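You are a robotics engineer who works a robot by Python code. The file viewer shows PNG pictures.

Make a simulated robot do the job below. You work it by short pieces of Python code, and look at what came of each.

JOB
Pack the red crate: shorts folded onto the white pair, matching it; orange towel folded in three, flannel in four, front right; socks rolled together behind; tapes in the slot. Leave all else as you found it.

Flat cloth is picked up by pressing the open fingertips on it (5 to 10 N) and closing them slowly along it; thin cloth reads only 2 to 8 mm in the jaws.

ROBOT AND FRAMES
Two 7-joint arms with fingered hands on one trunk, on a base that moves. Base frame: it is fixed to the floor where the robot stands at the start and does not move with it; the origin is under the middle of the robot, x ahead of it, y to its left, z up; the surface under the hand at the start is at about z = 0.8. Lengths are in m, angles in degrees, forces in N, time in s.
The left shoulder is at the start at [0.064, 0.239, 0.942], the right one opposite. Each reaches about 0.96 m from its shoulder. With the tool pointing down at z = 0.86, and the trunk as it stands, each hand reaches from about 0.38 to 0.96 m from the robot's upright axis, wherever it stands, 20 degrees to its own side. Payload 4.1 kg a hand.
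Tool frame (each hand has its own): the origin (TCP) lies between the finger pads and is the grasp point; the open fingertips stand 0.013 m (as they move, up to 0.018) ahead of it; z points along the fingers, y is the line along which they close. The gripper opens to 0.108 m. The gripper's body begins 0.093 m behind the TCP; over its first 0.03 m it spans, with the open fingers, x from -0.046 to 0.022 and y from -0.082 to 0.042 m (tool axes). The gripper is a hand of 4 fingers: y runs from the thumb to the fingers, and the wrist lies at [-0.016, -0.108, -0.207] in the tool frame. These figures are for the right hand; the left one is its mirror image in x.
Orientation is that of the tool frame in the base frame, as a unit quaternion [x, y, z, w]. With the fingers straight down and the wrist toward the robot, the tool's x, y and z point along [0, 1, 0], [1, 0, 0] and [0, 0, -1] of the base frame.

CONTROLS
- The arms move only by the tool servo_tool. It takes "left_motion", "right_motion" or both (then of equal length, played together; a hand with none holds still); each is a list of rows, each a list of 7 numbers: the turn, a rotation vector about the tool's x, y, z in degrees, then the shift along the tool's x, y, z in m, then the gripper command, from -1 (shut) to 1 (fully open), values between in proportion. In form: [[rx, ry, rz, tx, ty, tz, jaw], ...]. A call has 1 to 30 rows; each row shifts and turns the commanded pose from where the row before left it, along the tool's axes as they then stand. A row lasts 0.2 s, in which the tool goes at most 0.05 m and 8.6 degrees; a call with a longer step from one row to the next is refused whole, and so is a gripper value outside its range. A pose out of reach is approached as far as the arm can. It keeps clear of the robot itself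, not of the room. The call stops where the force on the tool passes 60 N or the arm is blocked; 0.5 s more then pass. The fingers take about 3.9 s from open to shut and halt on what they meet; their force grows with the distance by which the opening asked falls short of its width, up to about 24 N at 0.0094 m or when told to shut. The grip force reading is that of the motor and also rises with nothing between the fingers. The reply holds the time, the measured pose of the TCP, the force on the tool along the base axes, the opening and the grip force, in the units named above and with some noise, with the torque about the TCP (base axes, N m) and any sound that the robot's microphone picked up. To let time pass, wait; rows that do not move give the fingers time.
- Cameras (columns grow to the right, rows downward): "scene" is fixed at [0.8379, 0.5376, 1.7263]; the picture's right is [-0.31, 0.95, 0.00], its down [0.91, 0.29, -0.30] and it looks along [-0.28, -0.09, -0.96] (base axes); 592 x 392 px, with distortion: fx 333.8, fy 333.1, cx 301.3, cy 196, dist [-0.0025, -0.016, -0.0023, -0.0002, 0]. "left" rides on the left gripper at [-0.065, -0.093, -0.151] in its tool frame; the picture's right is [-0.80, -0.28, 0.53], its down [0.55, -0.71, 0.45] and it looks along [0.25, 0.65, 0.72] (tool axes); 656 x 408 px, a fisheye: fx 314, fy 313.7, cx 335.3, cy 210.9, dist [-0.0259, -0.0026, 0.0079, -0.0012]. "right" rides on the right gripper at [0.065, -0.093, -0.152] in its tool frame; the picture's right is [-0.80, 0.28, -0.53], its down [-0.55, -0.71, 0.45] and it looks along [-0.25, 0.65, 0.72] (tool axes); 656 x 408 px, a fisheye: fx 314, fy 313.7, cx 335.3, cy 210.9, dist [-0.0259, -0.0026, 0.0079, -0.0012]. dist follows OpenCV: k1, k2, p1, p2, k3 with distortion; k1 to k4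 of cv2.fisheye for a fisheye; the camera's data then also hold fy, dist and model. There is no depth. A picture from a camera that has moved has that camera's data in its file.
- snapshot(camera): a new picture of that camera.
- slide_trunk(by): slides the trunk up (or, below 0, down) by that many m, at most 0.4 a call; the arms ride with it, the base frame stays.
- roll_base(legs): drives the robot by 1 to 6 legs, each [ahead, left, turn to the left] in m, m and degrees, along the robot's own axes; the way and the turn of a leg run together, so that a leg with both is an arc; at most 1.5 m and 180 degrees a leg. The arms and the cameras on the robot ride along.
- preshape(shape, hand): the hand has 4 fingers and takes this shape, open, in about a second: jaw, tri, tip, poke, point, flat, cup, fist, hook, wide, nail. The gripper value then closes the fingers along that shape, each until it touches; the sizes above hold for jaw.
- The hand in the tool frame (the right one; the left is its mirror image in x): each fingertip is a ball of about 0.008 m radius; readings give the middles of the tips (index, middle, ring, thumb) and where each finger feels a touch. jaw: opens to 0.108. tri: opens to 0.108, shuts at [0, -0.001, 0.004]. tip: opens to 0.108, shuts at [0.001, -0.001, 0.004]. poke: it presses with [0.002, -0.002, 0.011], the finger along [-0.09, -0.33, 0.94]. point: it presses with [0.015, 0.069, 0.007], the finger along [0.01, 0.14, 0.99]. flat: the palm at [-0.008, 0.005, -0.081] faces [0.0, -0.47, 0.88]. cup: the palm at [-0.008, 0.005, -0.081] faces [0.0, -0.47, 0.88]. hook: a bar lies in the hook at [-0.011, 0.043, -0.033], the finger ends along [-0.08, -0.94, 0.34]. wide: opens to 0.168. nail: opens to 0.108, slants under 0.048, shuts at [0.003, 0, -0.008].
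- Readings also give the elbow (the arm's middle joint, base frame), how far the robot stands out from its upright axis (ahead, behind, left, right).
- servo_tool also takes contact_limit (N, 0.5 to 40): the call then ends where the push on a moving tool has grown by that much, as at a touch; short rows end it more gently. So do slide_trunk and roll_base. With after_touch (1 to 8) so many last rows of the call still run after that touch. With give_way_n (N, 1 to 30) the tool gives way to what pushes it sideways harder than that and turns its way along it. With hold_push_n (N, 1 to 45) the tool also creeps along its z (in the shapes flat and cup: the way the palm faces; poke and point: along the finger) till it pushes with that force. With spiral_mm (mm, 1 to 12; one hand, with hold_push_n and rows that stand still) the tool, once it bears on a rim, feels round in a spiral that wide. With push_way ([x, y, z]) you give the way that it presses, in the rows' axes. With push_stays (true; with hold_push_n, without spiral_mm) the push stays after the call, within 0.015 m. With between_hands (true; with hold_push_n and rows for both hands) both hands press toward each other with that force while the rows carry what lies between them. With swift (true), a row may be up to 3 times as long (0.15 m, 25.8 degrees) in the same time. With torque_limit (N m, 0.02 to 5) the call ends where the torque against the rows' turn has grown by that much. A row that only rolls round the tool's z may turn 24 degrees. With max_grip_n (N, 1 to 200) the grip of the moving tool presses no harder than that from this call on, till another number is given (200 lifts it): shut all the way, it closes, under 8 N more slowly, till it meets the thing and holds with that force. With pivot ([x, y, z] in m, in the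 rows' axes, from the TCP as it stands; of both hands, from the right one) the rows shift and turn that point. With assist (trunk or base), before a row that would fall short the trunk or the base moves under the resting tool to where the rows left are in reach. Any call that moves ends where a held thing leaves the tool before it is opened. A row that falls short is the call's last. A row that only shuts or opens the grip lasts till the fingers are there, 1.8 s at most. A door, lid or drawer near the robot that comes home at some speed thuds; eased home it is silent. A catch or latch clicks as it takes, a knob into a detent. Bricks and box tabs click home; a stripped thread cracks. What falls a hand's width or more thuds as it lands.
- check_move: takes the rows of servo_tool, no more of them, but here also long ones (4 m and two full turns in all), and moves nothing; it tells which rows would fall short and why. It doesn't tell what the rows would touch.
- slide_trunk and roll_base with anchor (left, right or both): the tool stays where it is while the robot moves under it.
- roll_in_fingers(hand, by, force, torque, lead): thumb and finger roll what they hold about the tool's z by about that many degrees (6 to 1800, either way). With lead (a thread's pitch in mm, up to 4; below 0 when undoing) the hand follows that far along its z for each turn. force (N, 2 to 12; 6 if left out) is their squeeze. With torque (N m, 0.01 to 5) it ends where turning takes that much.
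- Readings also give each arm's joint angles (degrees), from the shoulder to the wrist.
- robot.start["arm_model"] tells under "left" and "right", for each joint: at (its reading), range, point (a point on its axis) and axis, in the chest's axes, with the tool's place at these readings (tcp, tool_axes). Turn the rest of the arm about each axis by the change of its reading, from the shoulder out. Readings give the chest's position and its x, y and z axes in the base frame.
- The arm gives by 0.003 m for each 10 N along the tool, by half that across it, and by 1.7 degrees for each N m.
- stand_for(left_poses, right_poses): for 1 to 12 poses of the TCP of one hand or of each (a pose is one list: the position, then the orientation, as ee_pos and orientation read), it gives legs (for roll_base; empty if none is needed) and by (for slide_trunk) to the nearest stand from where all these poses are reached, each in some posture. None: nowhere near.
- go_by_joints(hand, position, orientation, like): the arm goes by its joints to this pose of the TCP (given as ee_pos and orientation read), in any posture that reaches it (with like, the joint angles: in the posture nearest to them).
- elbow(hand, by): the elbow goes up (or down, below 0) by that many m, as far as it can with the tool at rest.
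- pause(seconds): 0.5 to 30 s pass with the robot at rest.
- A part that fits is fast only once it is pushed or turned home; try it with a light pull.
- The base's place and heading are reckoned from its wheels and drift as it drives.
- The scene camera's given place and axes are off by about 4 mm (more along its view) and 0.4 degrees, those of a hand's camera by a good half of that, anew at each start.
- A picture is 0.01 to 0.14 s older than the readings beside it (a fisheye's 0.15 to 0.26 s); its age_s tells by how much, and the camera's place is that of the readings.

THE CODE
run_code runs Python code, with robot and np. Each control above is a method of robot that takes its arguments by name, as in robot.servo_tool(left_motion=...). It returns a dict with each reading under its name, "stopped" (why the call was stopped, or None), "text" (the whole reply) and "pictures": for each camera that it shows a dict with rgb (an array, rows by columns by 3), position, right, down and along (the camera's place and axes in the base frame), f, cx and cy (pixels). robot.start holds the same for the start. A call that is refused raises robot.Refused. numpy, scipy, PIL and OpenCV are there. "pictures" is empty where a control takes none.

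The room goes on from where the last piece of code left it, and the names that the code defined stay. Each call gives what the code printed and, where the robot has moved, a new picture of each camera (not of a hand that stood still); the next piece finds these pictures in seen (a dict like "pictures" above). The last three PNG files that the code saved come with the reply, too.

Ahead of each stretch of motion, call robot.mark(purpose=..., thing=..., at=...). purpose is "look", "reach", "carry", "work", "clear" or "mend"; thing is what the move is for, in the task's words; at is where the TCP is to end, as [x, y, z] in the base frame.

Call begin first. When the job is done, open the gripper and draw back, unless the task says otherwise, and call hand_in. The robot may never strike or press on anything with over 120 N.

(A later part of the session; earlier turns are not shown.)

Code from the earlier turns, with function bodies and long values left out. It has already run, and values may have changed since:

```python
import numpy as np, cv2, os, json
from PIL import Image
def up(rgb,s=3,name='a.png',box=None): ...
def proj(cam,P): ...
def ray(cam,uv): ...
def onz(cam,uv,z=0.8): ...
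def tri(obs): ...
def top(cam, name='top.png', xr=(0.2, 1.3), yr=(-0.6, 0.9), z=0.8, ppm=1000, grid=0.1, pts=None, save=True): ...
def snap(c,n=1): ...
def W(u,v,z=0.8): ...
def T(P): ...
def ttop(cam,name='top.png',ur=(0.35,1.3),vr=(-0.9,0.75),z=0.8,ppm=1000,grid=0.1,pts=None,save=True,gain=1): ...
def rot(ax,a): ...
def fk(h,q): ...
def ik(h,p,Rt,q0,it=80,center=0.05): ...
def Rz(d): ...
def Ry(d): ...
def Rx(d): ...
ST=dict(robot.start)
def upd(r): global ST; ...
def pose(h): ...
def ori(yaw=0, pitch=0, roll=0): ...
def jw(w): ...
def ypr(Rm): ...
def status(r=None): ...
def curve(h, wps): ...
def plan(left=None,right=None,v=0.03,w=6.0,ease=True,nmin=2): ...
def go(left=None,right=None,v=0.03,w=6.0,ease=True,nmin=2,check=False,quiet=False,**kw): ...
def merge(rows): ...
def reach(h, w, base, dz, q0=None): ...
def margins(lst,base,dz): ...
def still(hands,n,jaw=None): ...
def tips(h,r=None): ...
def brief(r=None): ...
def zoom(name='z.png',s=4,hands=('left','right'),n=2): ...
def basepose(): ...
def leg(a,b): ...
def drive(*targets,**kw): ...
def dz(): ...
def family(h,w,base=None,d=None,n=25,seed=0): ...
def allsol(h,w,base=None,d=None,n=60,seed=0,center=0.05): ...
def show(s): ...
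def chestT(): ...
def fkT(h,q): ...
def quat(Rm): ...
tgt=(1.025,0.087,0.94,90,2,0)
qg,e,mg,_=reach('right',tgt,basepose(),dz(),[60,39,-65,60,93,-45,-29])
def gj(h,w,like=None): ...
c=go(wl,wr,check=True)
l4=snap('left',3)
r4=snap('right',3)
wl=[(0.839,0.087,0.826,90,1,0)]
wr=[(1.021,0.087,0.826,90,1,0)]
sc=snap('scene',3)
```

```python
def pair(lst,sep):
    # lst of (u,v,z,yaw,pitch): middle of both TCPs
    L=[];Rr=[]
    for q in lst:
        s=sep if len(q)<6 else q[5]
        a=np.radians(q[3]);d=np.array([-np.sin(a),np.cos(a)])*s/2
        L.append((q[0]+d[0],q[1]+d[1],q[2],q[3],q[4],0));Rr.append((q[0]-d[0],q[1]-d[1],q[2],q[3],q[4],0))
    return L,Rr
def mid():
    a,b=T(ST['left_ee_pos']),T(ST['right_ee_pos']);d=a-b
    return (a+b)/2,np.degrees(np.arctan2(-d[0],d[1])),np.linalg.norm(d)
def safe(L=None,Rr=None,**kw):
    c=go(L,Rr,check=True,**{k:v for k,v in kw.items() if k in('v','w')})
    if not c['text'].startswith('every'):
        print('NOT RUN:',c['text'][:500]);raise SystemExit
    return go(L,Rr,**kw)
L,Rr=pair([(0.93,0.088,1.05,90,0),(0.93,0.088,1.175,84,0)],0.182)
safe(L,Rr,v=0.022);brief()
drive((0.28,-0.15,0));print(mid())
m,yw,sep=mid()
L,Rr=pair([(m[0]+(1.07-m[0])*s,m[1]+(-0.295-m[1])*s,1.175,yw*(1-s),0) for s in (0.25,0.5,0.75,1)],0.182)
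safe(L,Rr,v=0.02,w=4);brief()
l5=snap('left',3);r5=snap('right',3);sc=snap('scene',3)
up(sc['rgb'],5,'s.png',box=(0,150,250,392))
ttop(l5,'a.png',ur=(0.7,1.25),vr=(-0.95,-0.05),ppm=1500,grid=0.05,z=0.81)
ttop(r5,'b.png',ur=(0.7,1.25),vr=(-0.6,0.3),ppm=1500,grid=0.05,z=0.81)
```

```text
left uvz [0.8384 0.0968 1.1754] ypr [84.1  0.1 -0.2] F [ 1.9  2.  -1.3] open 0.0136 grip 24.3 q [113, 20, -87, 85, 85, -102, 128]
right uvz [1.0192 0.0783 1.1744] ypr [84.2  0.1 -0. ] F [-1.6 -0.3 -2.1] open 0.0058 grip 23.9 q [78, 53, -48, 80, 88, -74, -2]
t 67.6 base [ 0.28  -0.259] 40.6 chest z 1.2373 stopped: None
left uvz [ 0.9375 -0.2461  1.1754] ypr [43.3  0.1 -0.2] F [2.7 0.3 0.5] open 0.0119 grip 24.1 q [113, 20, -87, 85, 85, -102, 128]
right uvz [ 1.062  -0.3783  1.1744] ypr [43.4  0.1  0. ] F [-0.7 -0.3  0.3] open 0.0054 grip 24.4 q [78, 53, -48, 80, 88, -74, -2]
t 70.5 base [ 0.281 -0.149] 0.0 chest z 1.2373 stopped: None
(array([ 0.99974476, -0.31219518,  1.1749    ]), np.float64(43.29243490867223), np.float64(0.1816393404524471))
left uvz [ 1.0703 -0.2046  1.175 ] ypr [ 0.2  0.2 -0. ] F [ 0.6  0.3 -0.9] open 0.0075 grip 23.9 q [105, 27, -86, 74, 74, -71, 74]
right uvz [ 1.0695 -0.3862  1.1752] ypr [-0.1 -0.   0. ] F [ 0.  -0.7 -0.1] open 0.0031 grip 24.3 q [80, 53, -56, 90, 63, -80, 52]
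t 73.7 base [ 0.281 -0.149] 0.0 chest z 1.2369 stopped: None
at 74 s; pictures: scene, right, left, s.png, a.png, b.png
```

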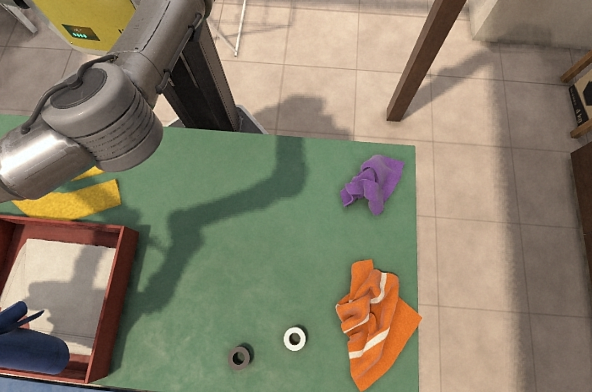

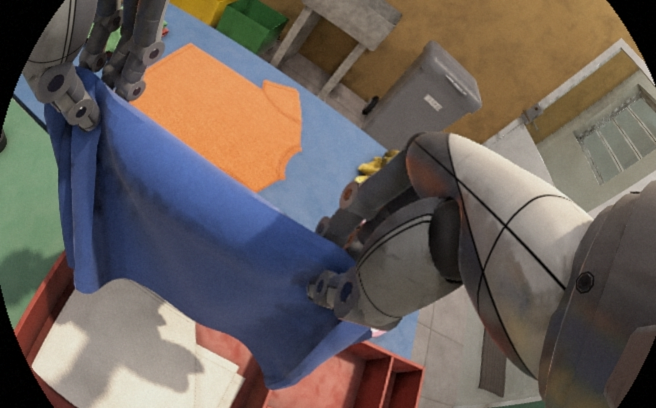

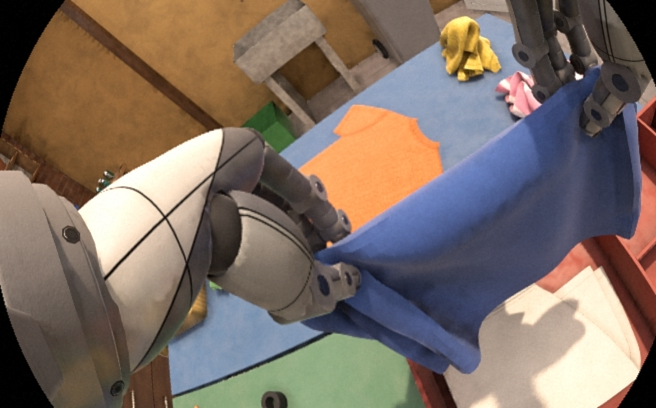

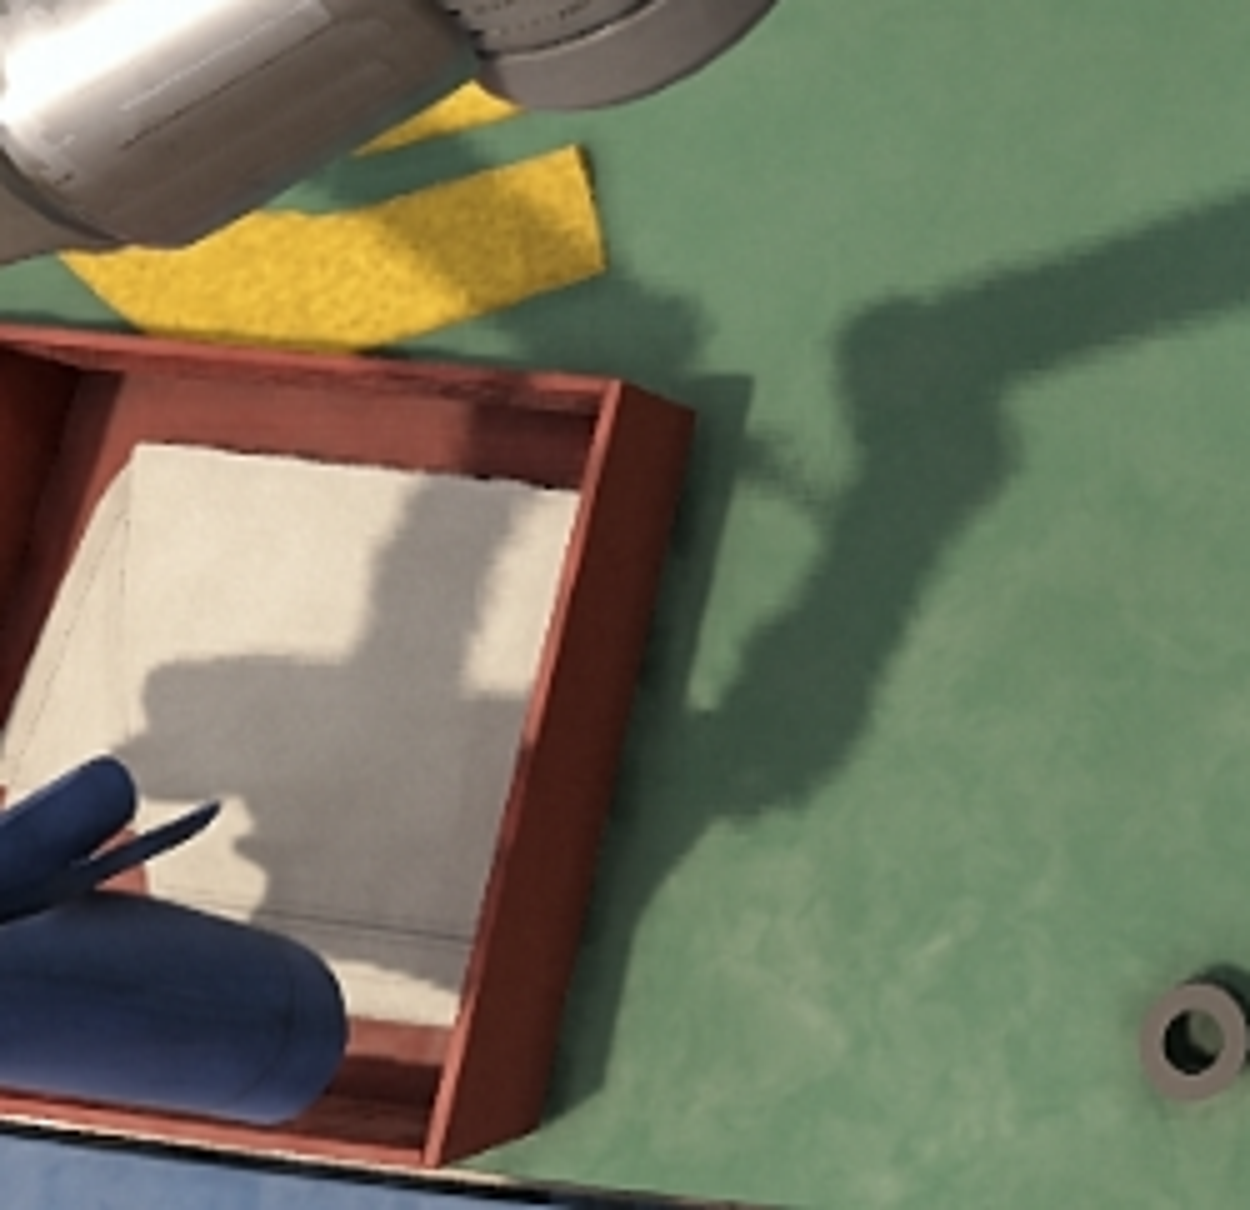

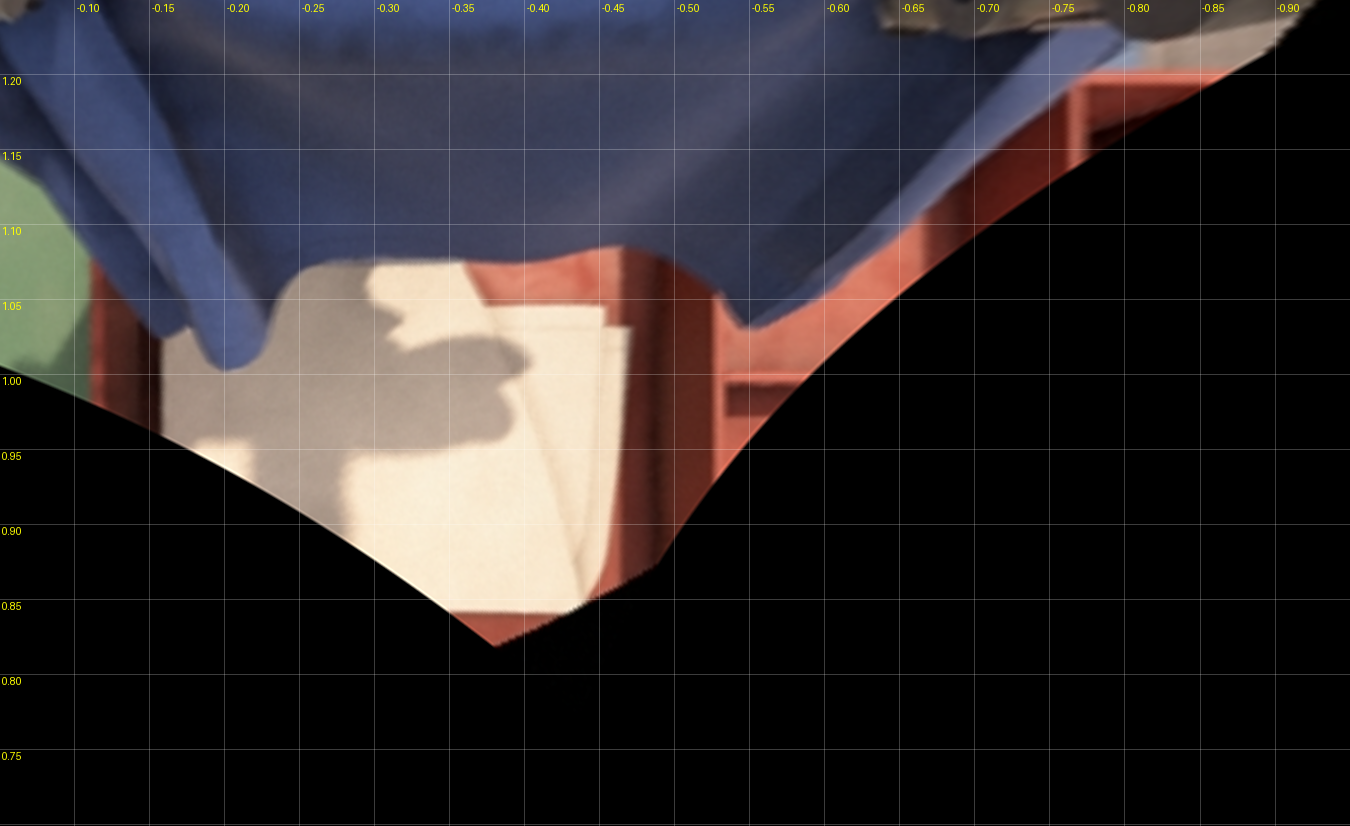

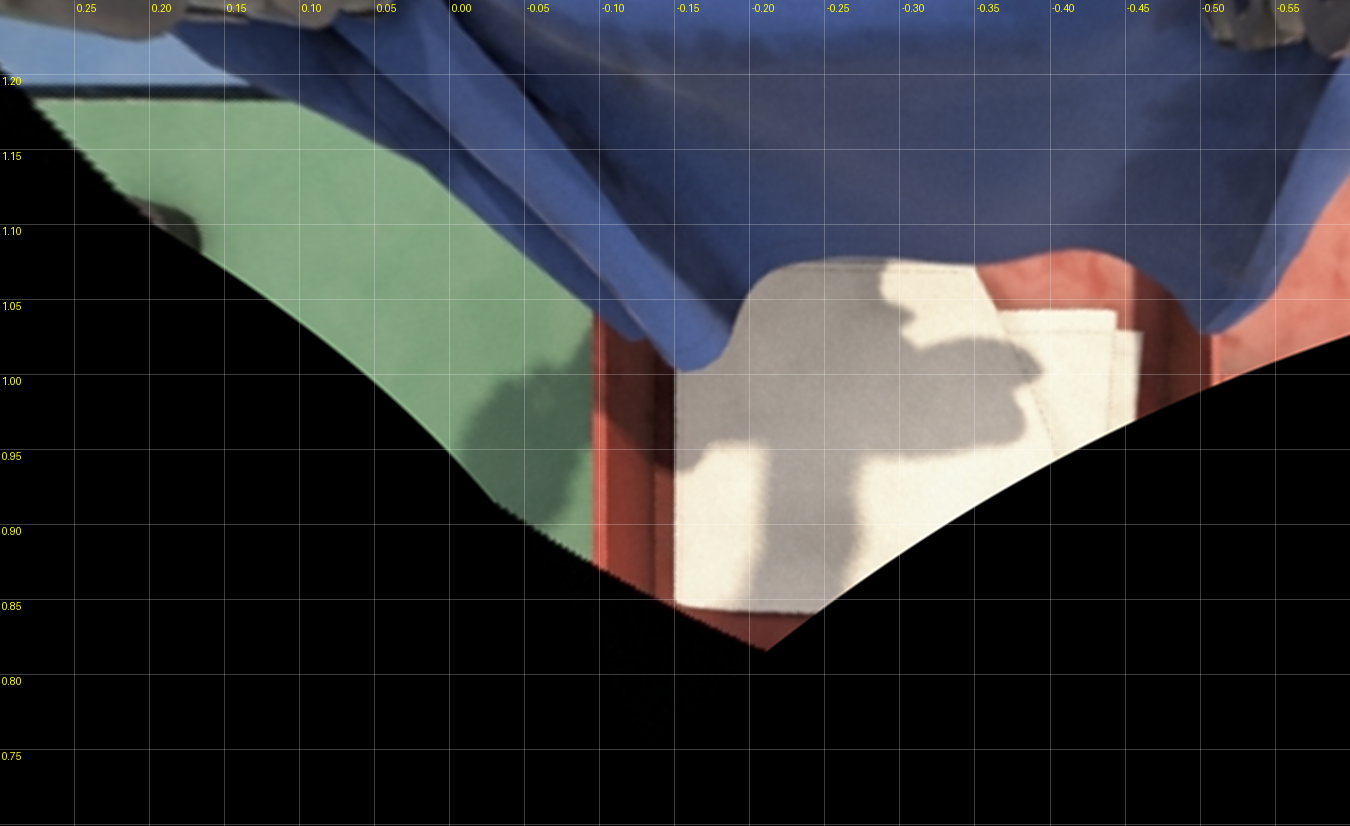

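```python
L,Rr=pair([(1.10,-0.30,1.10,0,5),(1.085,-0.30,1.07,0,8),(1.035,-0.30,1.035,0,10),(0.985,-0.30,0.992,0,10)],0.182)
safe(L,Rr,v=0.015);brief()
sc=snap('scene',3);up(sc['rgb'],5,'s.png',box=(0,150,250,392))
l5=snap('left',2);r5=snap('right',2)
ttop(l5,'a.png',ur=(0.75,1.25),vr=(-0.6,-0.05),ppm=1500,grid=0.05,z=0.817,gain=1.3)
ttop(r5,'b.png',ur=(0.75,1.25),vr=(-0.6,-0.05),ppm=1500,grid=0.05,z=0.817,gain=1.3)
```

```text
left uvz [ 0.9847 -0.2078  0.9924] ypr [-0.3 10.   0. ] F [2.3 0.8 0. ] open 0.0075 grip 24.2 q [90, 30, -98, 101, 39, -72, 108]
right uvz [ 0.9846 -0.391   0.9918] ypr [-0.1  9.9  0.3] F [-0.3  0.2  2.3] open 0.0034 grip 24.0 q [53, 59, -60, 114, 30, -69, 72]
t 81.0 base [ 0.281 -0.149] 0.0 chest z 1.2371 stopped: None
at 81 s; pictures: scene, right, left, s.png, a.png, b.png
```

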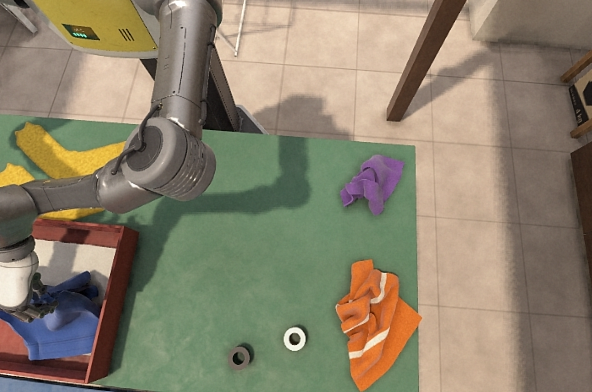

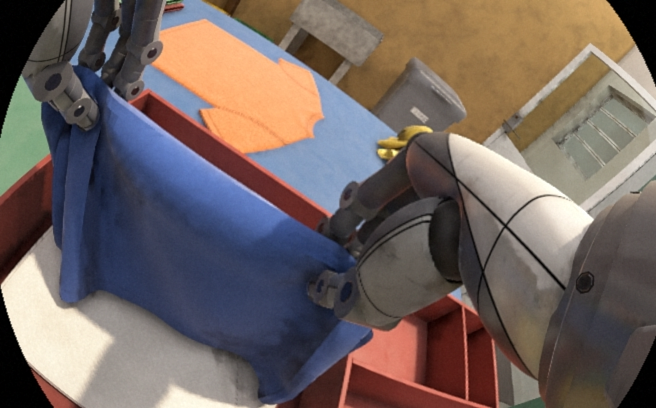

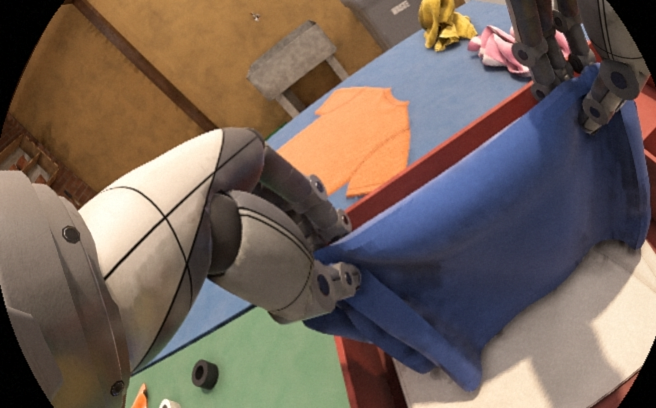

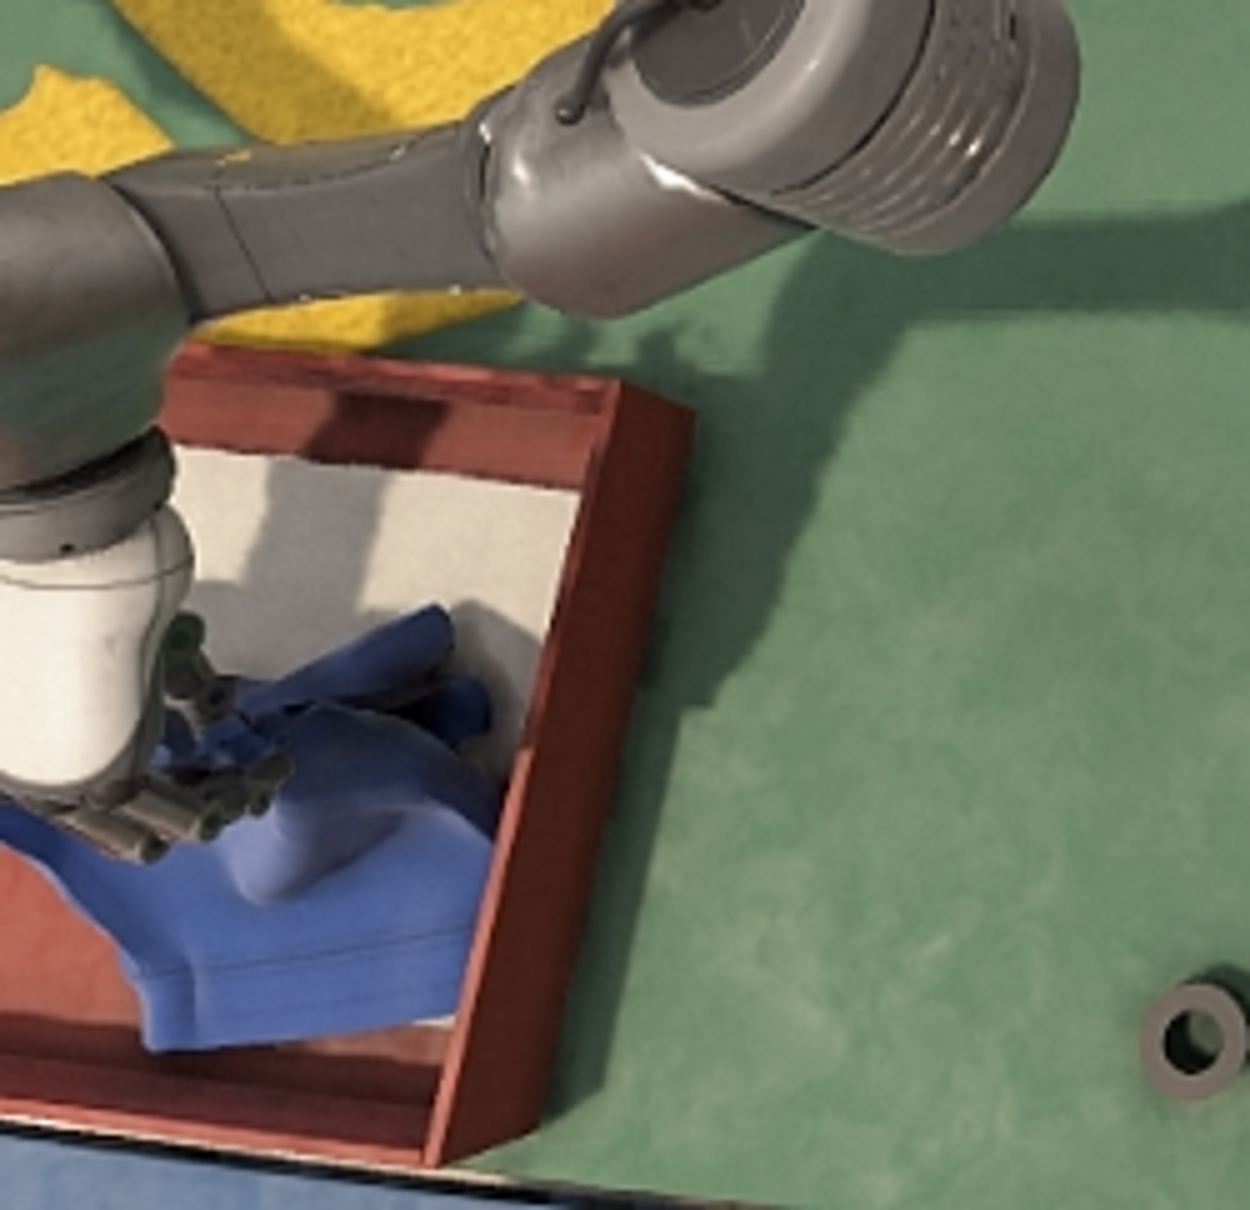

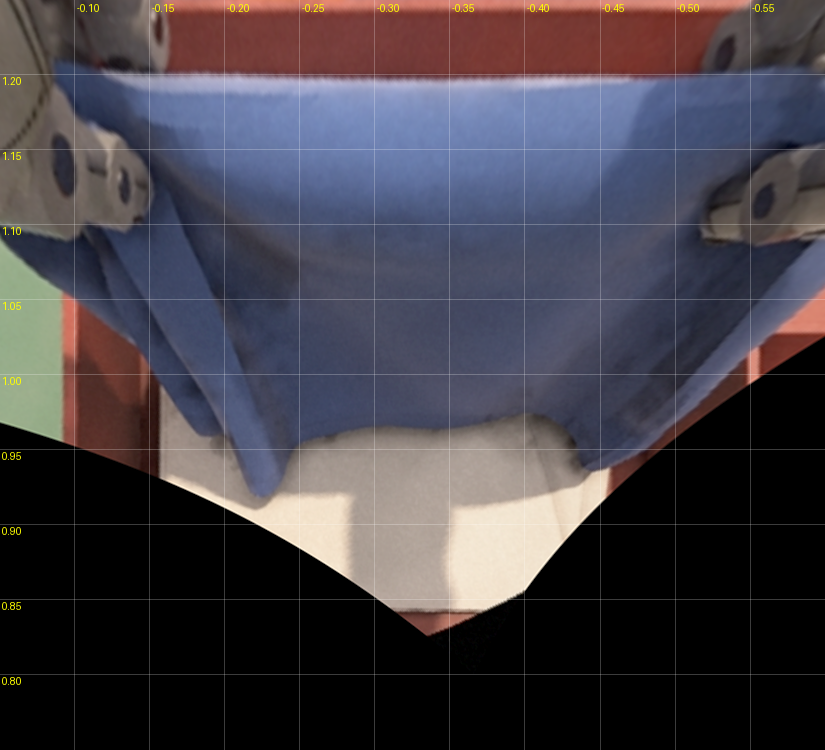

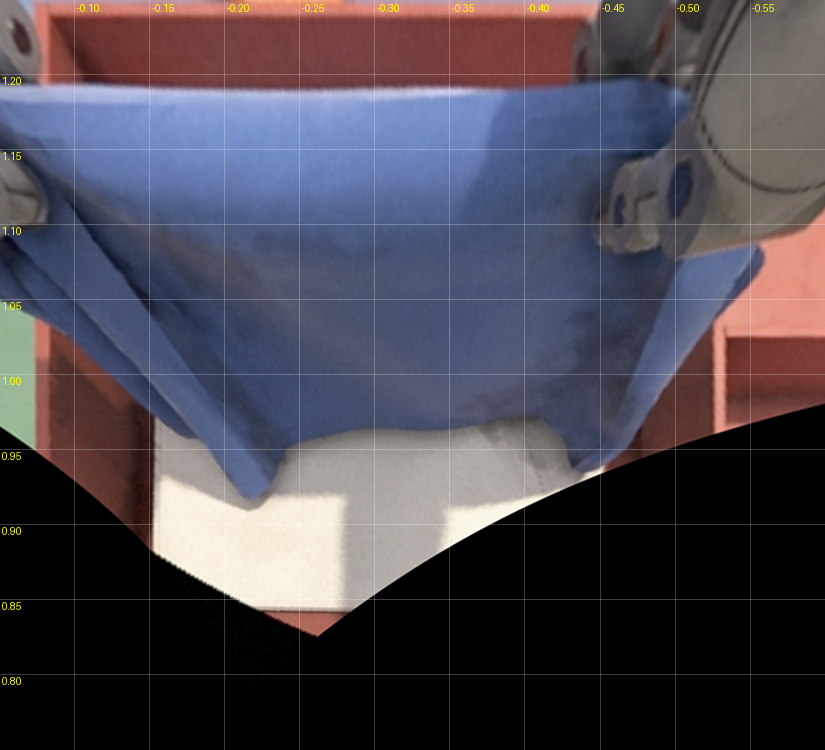

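```python
L,Rr=pair([(1.02,-0.30,1.003,0,15),(1.055,-0.30,1.0,0,20),(1.058,-0.30,0.988,0,20)],0.182)
safe(L,Rr,v=0.012);brief()
def look2(ur=(0.75,1.25),vr=(-0.6,-0.05),z=0.817,ppm=1500,gain=1.3,name='h.png',pts=None,hands=('left','right'),grid=0.05):
    global lc,rc
    ims=[]
    for h in hands:
        c=snap(h,2)
        if h=='left':lc=c
        else:rc=c
        ttop(c,'_tmp.jpg',ur=ur,vr=vr,ppm=ppm,grid=grid,z=z,gain=gain,pts=pts);ims.append(np.asarray(Image.open('_tmp.jpg')))
    Image.fromarray(np.hstack(ims)).save(name)
sc=snap('scene',3);up(sc['rgb'],4,'s.png',box=(0,190,200,392))
look2()
```

```text
left uvz [ 1.0577 -0.2092  0.988 ] ypr [ 0. 20.  0.] F [ 1.7  2.  -0.6] open 0.0075 grip 24.0 q [88, 26, -100, 88, 28, -67, 108]
right uvz [ 1.0585 -0.3902  0.9883] ypr [ 0.  20.2 -0. ] F [0.3 0.9 1.5] open 0.0031 grip 24.5 q [52, 53, -59, 101, 18, -59, 72]
t 84.5 base [ 0.281 -0.149] 0.0 chest z 1.2374 stopped: None
at 85 s; pictures: scene, right, left, s.png, h.png
```

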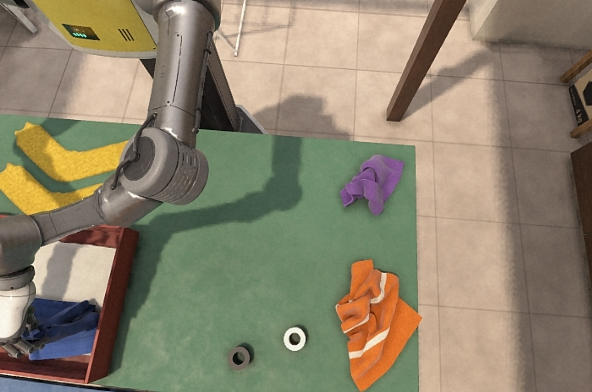

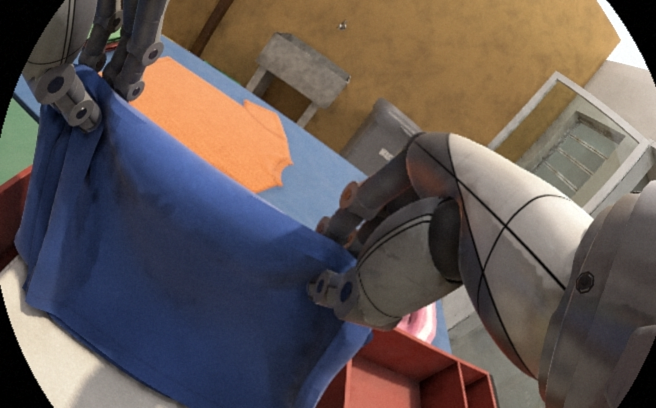

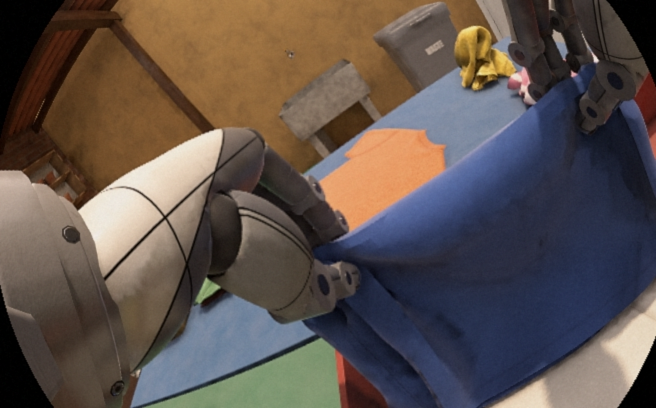

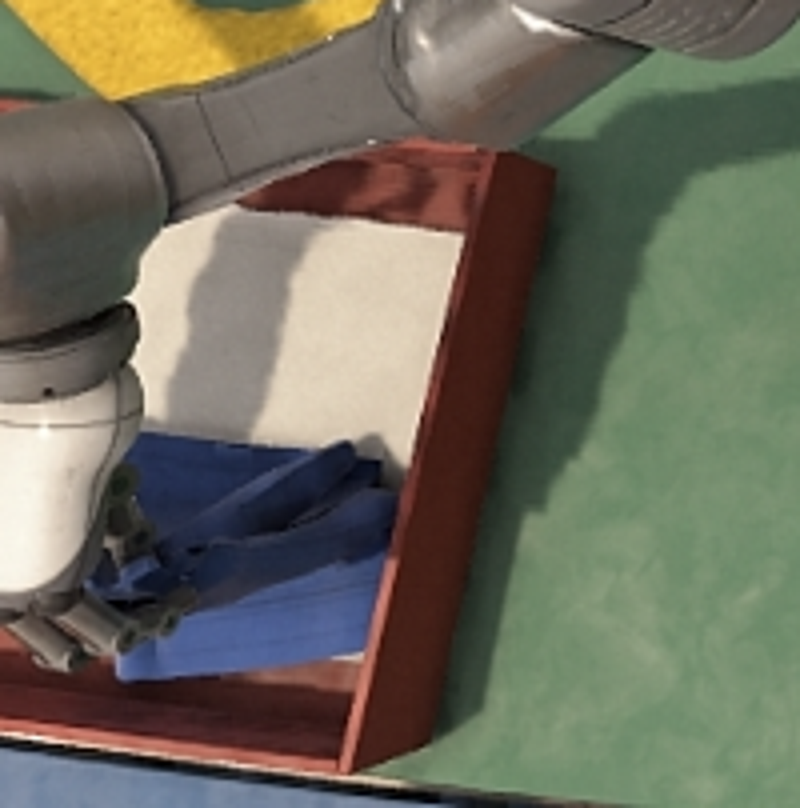

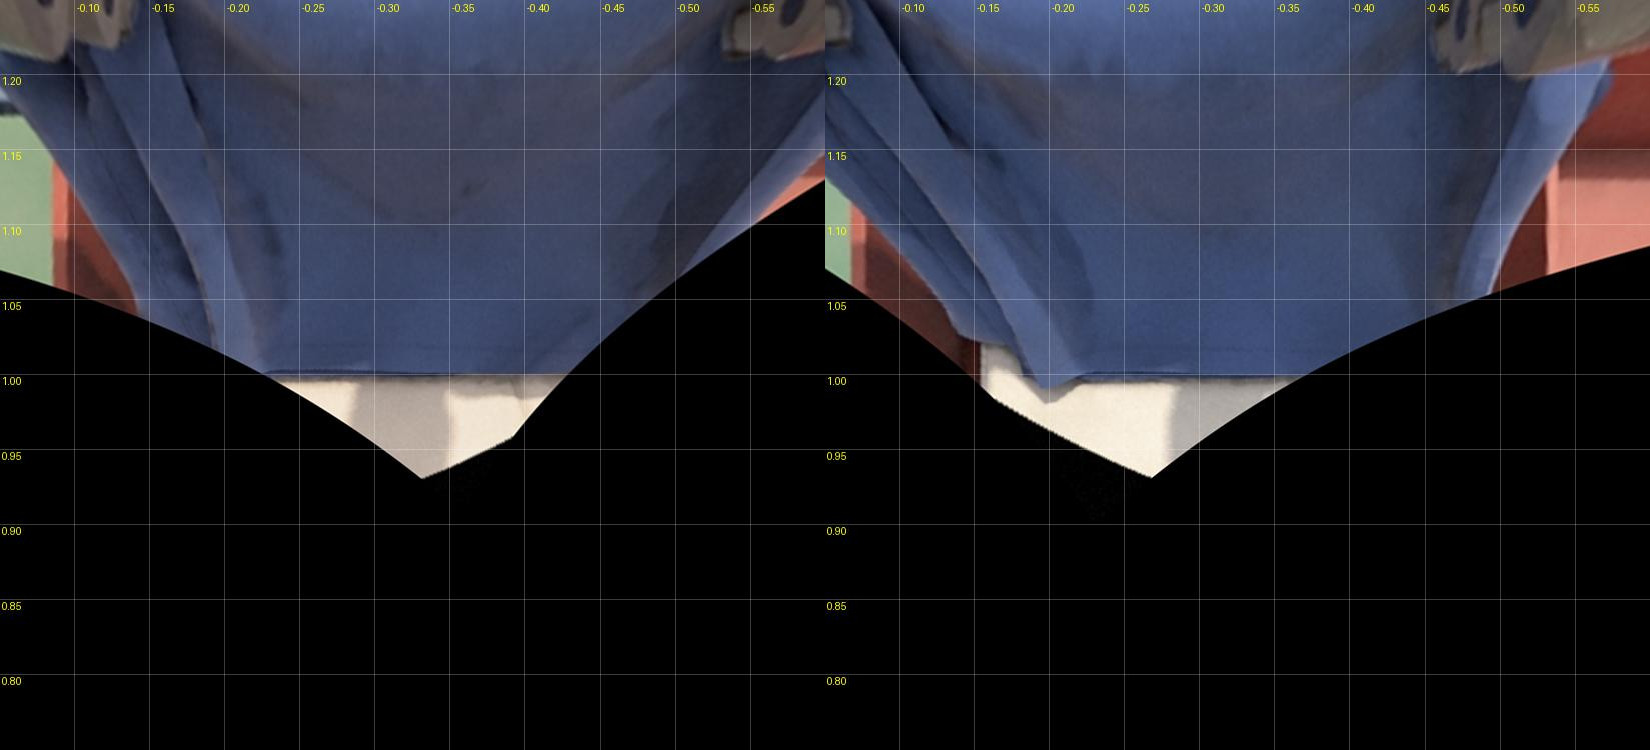

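```python
robot.mark(purpose='mend',thing='shorts: land the hem on the white hem',at=W(1.085,-0.30,1.0).tolist())
L,Rr=pair([(1.09,-0.30,1.05,0,18),(1.12,-0.30,1.085,0,15),(1.142,-0.30,1.085,0,15),(1.135,-0.30,1.06,0,15),(1.11,-0.30,1.03,0,15),(1.09,-0.30,1.0,0,15)],0.182)
safe(L,Rr,v=0.014);brief()
sc=snap('scene',3);up(sc['rgb'],4,'s.png',box=(0,190,200,392))
look2(ur=(0.85,1.25))
```

```text
left uvz [ 1.0904 -0.2096  0.9992] ypr [-0.1 15.   0. ] F [ 1.2  1.3 -0.1] open 0.0071 grip 24.0 q [90, 24, -99, 79, 38, -60, 100]
right uvz [ 1.0906 -0.3916  0.9995] ypr [ 0.3 15.  -0.2] F [-0.4 -0.7  1. ] open 0.0031 grip 23.9 q [59, 51, -61, 94, 29, -59, 66]
t 89.0 base [ 0.281 -0.149] 0.0 chest z 1.2367 stopped: None
at 89 s; pictures: scene, right, left, s.png, h.png
```

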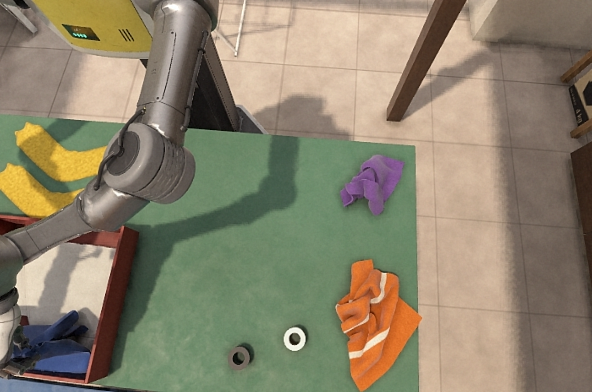

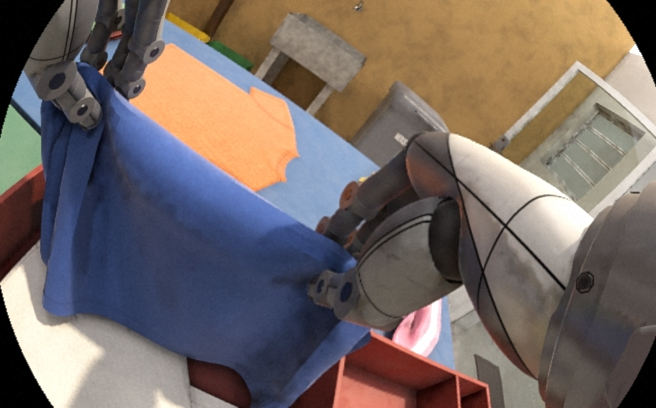

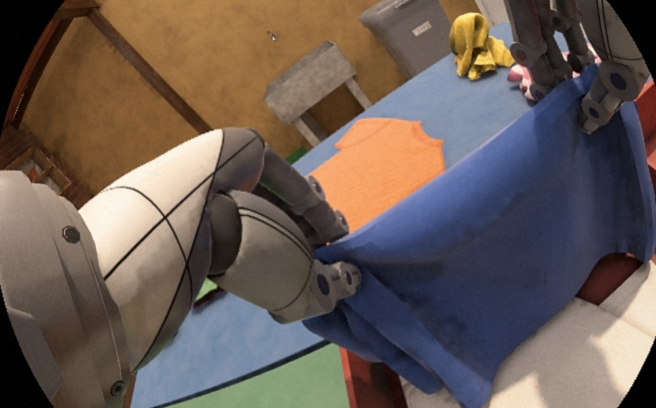

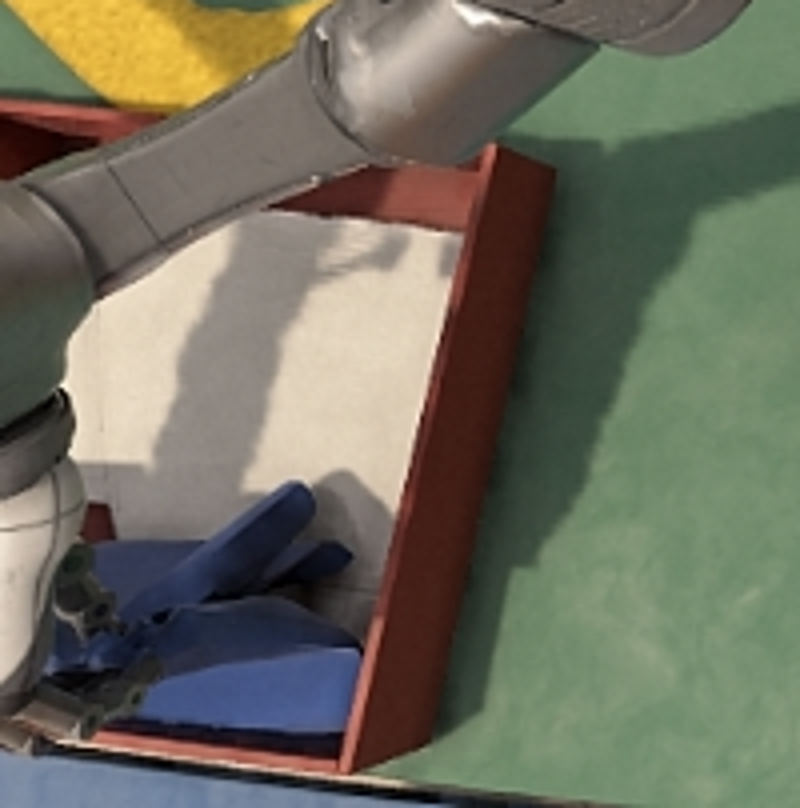

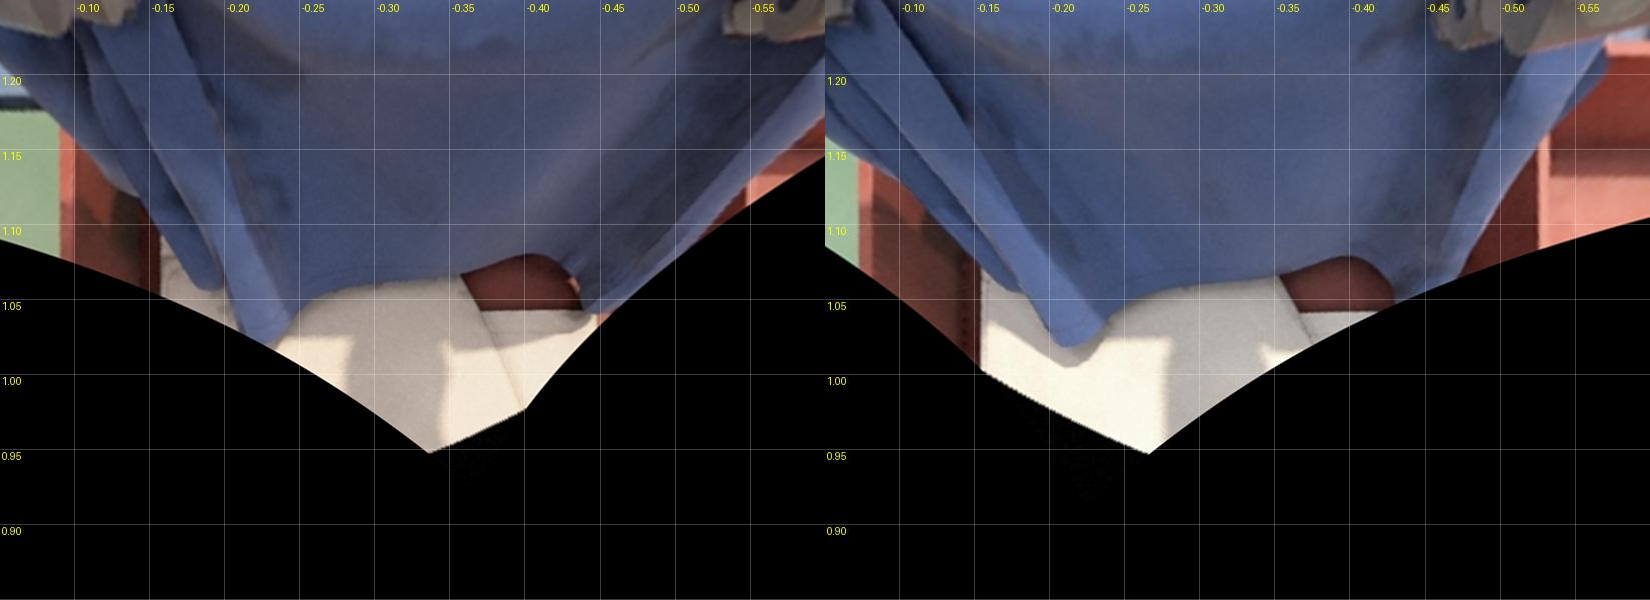

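```python
robot.mark(purpose='carry',thing='shorts',at=W(0.87,-0.30,0.845).tolist())
L,Rr=pair([(1.075,-0.30,0.99,0,15),(1.02,-0.30,0.968,0,15),(0.965,-0.30,0.935,0,13),(0.925,-0.30,0.90,0,10)],0.182)
safe(L,Rr,v=0.013);brief()
sc=snap('scene',3);up(sc['rgb'],5,'s.png',box=(0,190,200,392))
look2(ur=(0.75,1.25))
```

```text
left uvz [ 0.9253 -0.2097  0.9009] ypr [ 0.1 10.1 -0. ] F [ 2.3  1.9 -0.2] open 0.0071 grip 24.3 q [82, 26, -102, 105, 28, -78, 116]
right uvz [ 0.9248 -0.3911  0.9002] ypr [-0.3 10.1 -0.1] F [0.1 0.1 1.8] open 0.0031 grip 23.6 q [41, 58, -62, 119, 15, -68, 78]
t 93.4 base [ 0.281 -0.149] 0.0 chest z 1.2354 stopped: None
at 93 s; pictures: scene, right, left, s.png, h.png
```

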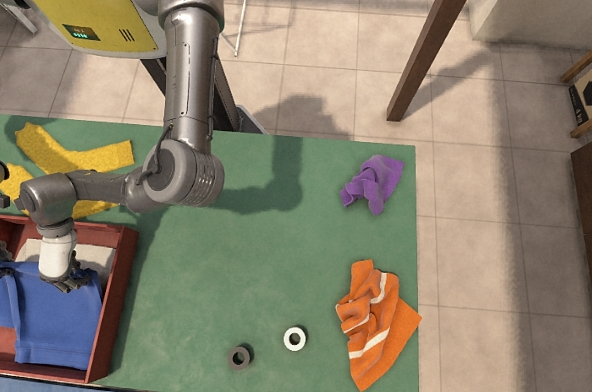

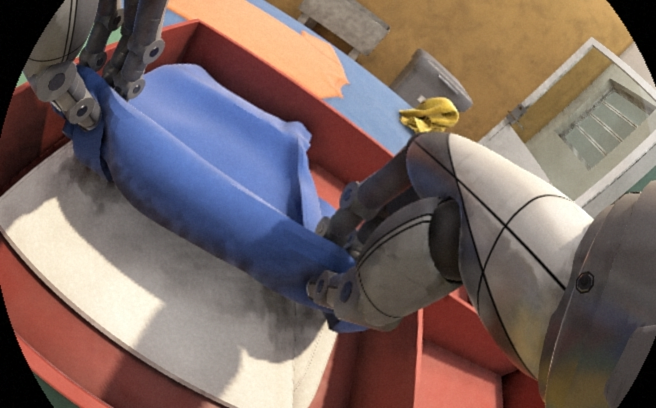

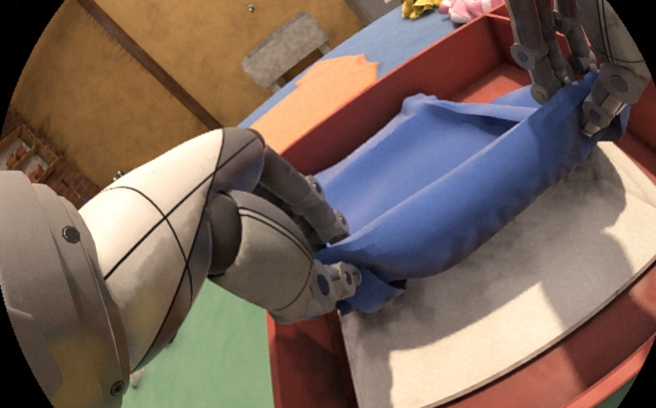

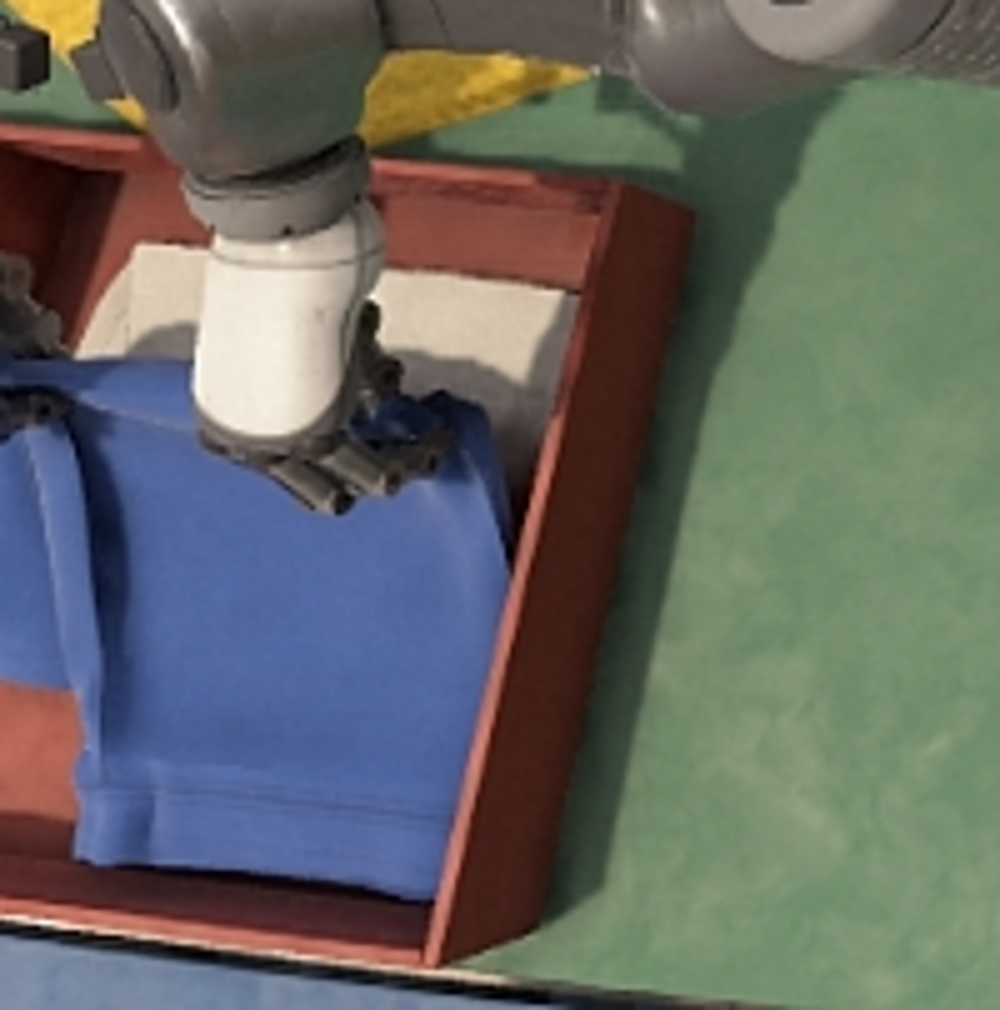

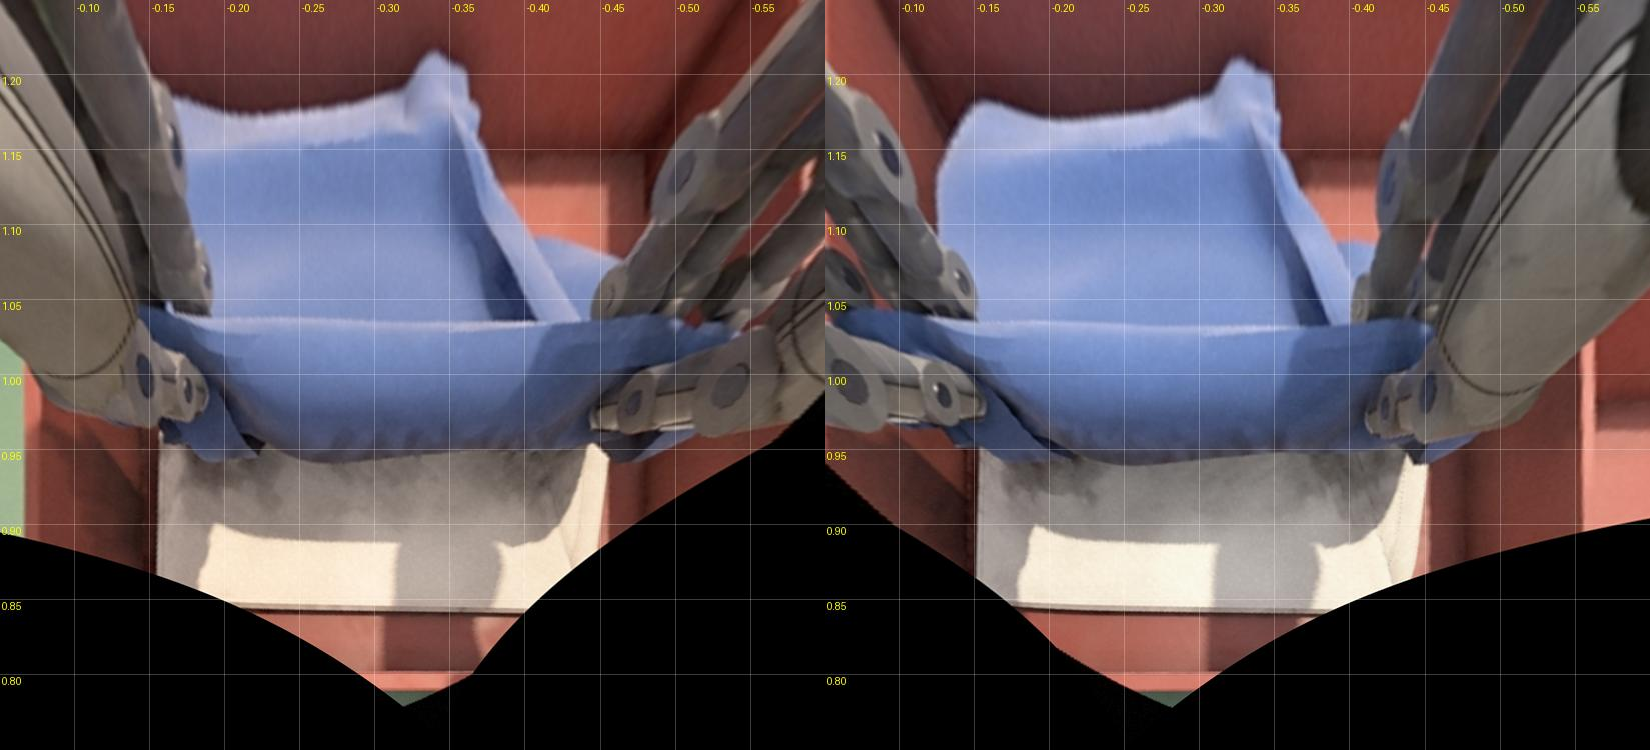

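```python
L,Rr=pair([(0.895,-0.304,0.872,0,6),(0.868,-0.306,0.848,0,3)],0.182)
safe(L,Rr,v=0.01);brief()
sc=snap('scene',3)
ttop(sc,'s.png',ur=(0.75,1.22),vr=(-0.55,-0.08),ppm=1800,grid=0.05,z=0.828,gain=1.2)
look2(ur=(0.75,1.25),z=0.825)
```

```text
left uvz [ 0.8681 -0.2151  0.8504] ypr [-0.2  2.9 -0.2] F [ 4.1 -0.5  6.5] open 0.0071 grip 23.8 q [78, 24, -103, 107, 30, -78, 118]
right uvz [ 0.8683 -0.3962  0.8506] ypr [0.1 3.  0.2] F [4.  1.  6.3] open 0.0024 grip 24.0 q [36, 60, -65, 122, 17, -68, 79]
t 95.9 base [ 0.281 -0.149] 0.0 chest z 1.2368 stopped: None
at 97 s; pictures: scene, right, left, s.png, h.png
```

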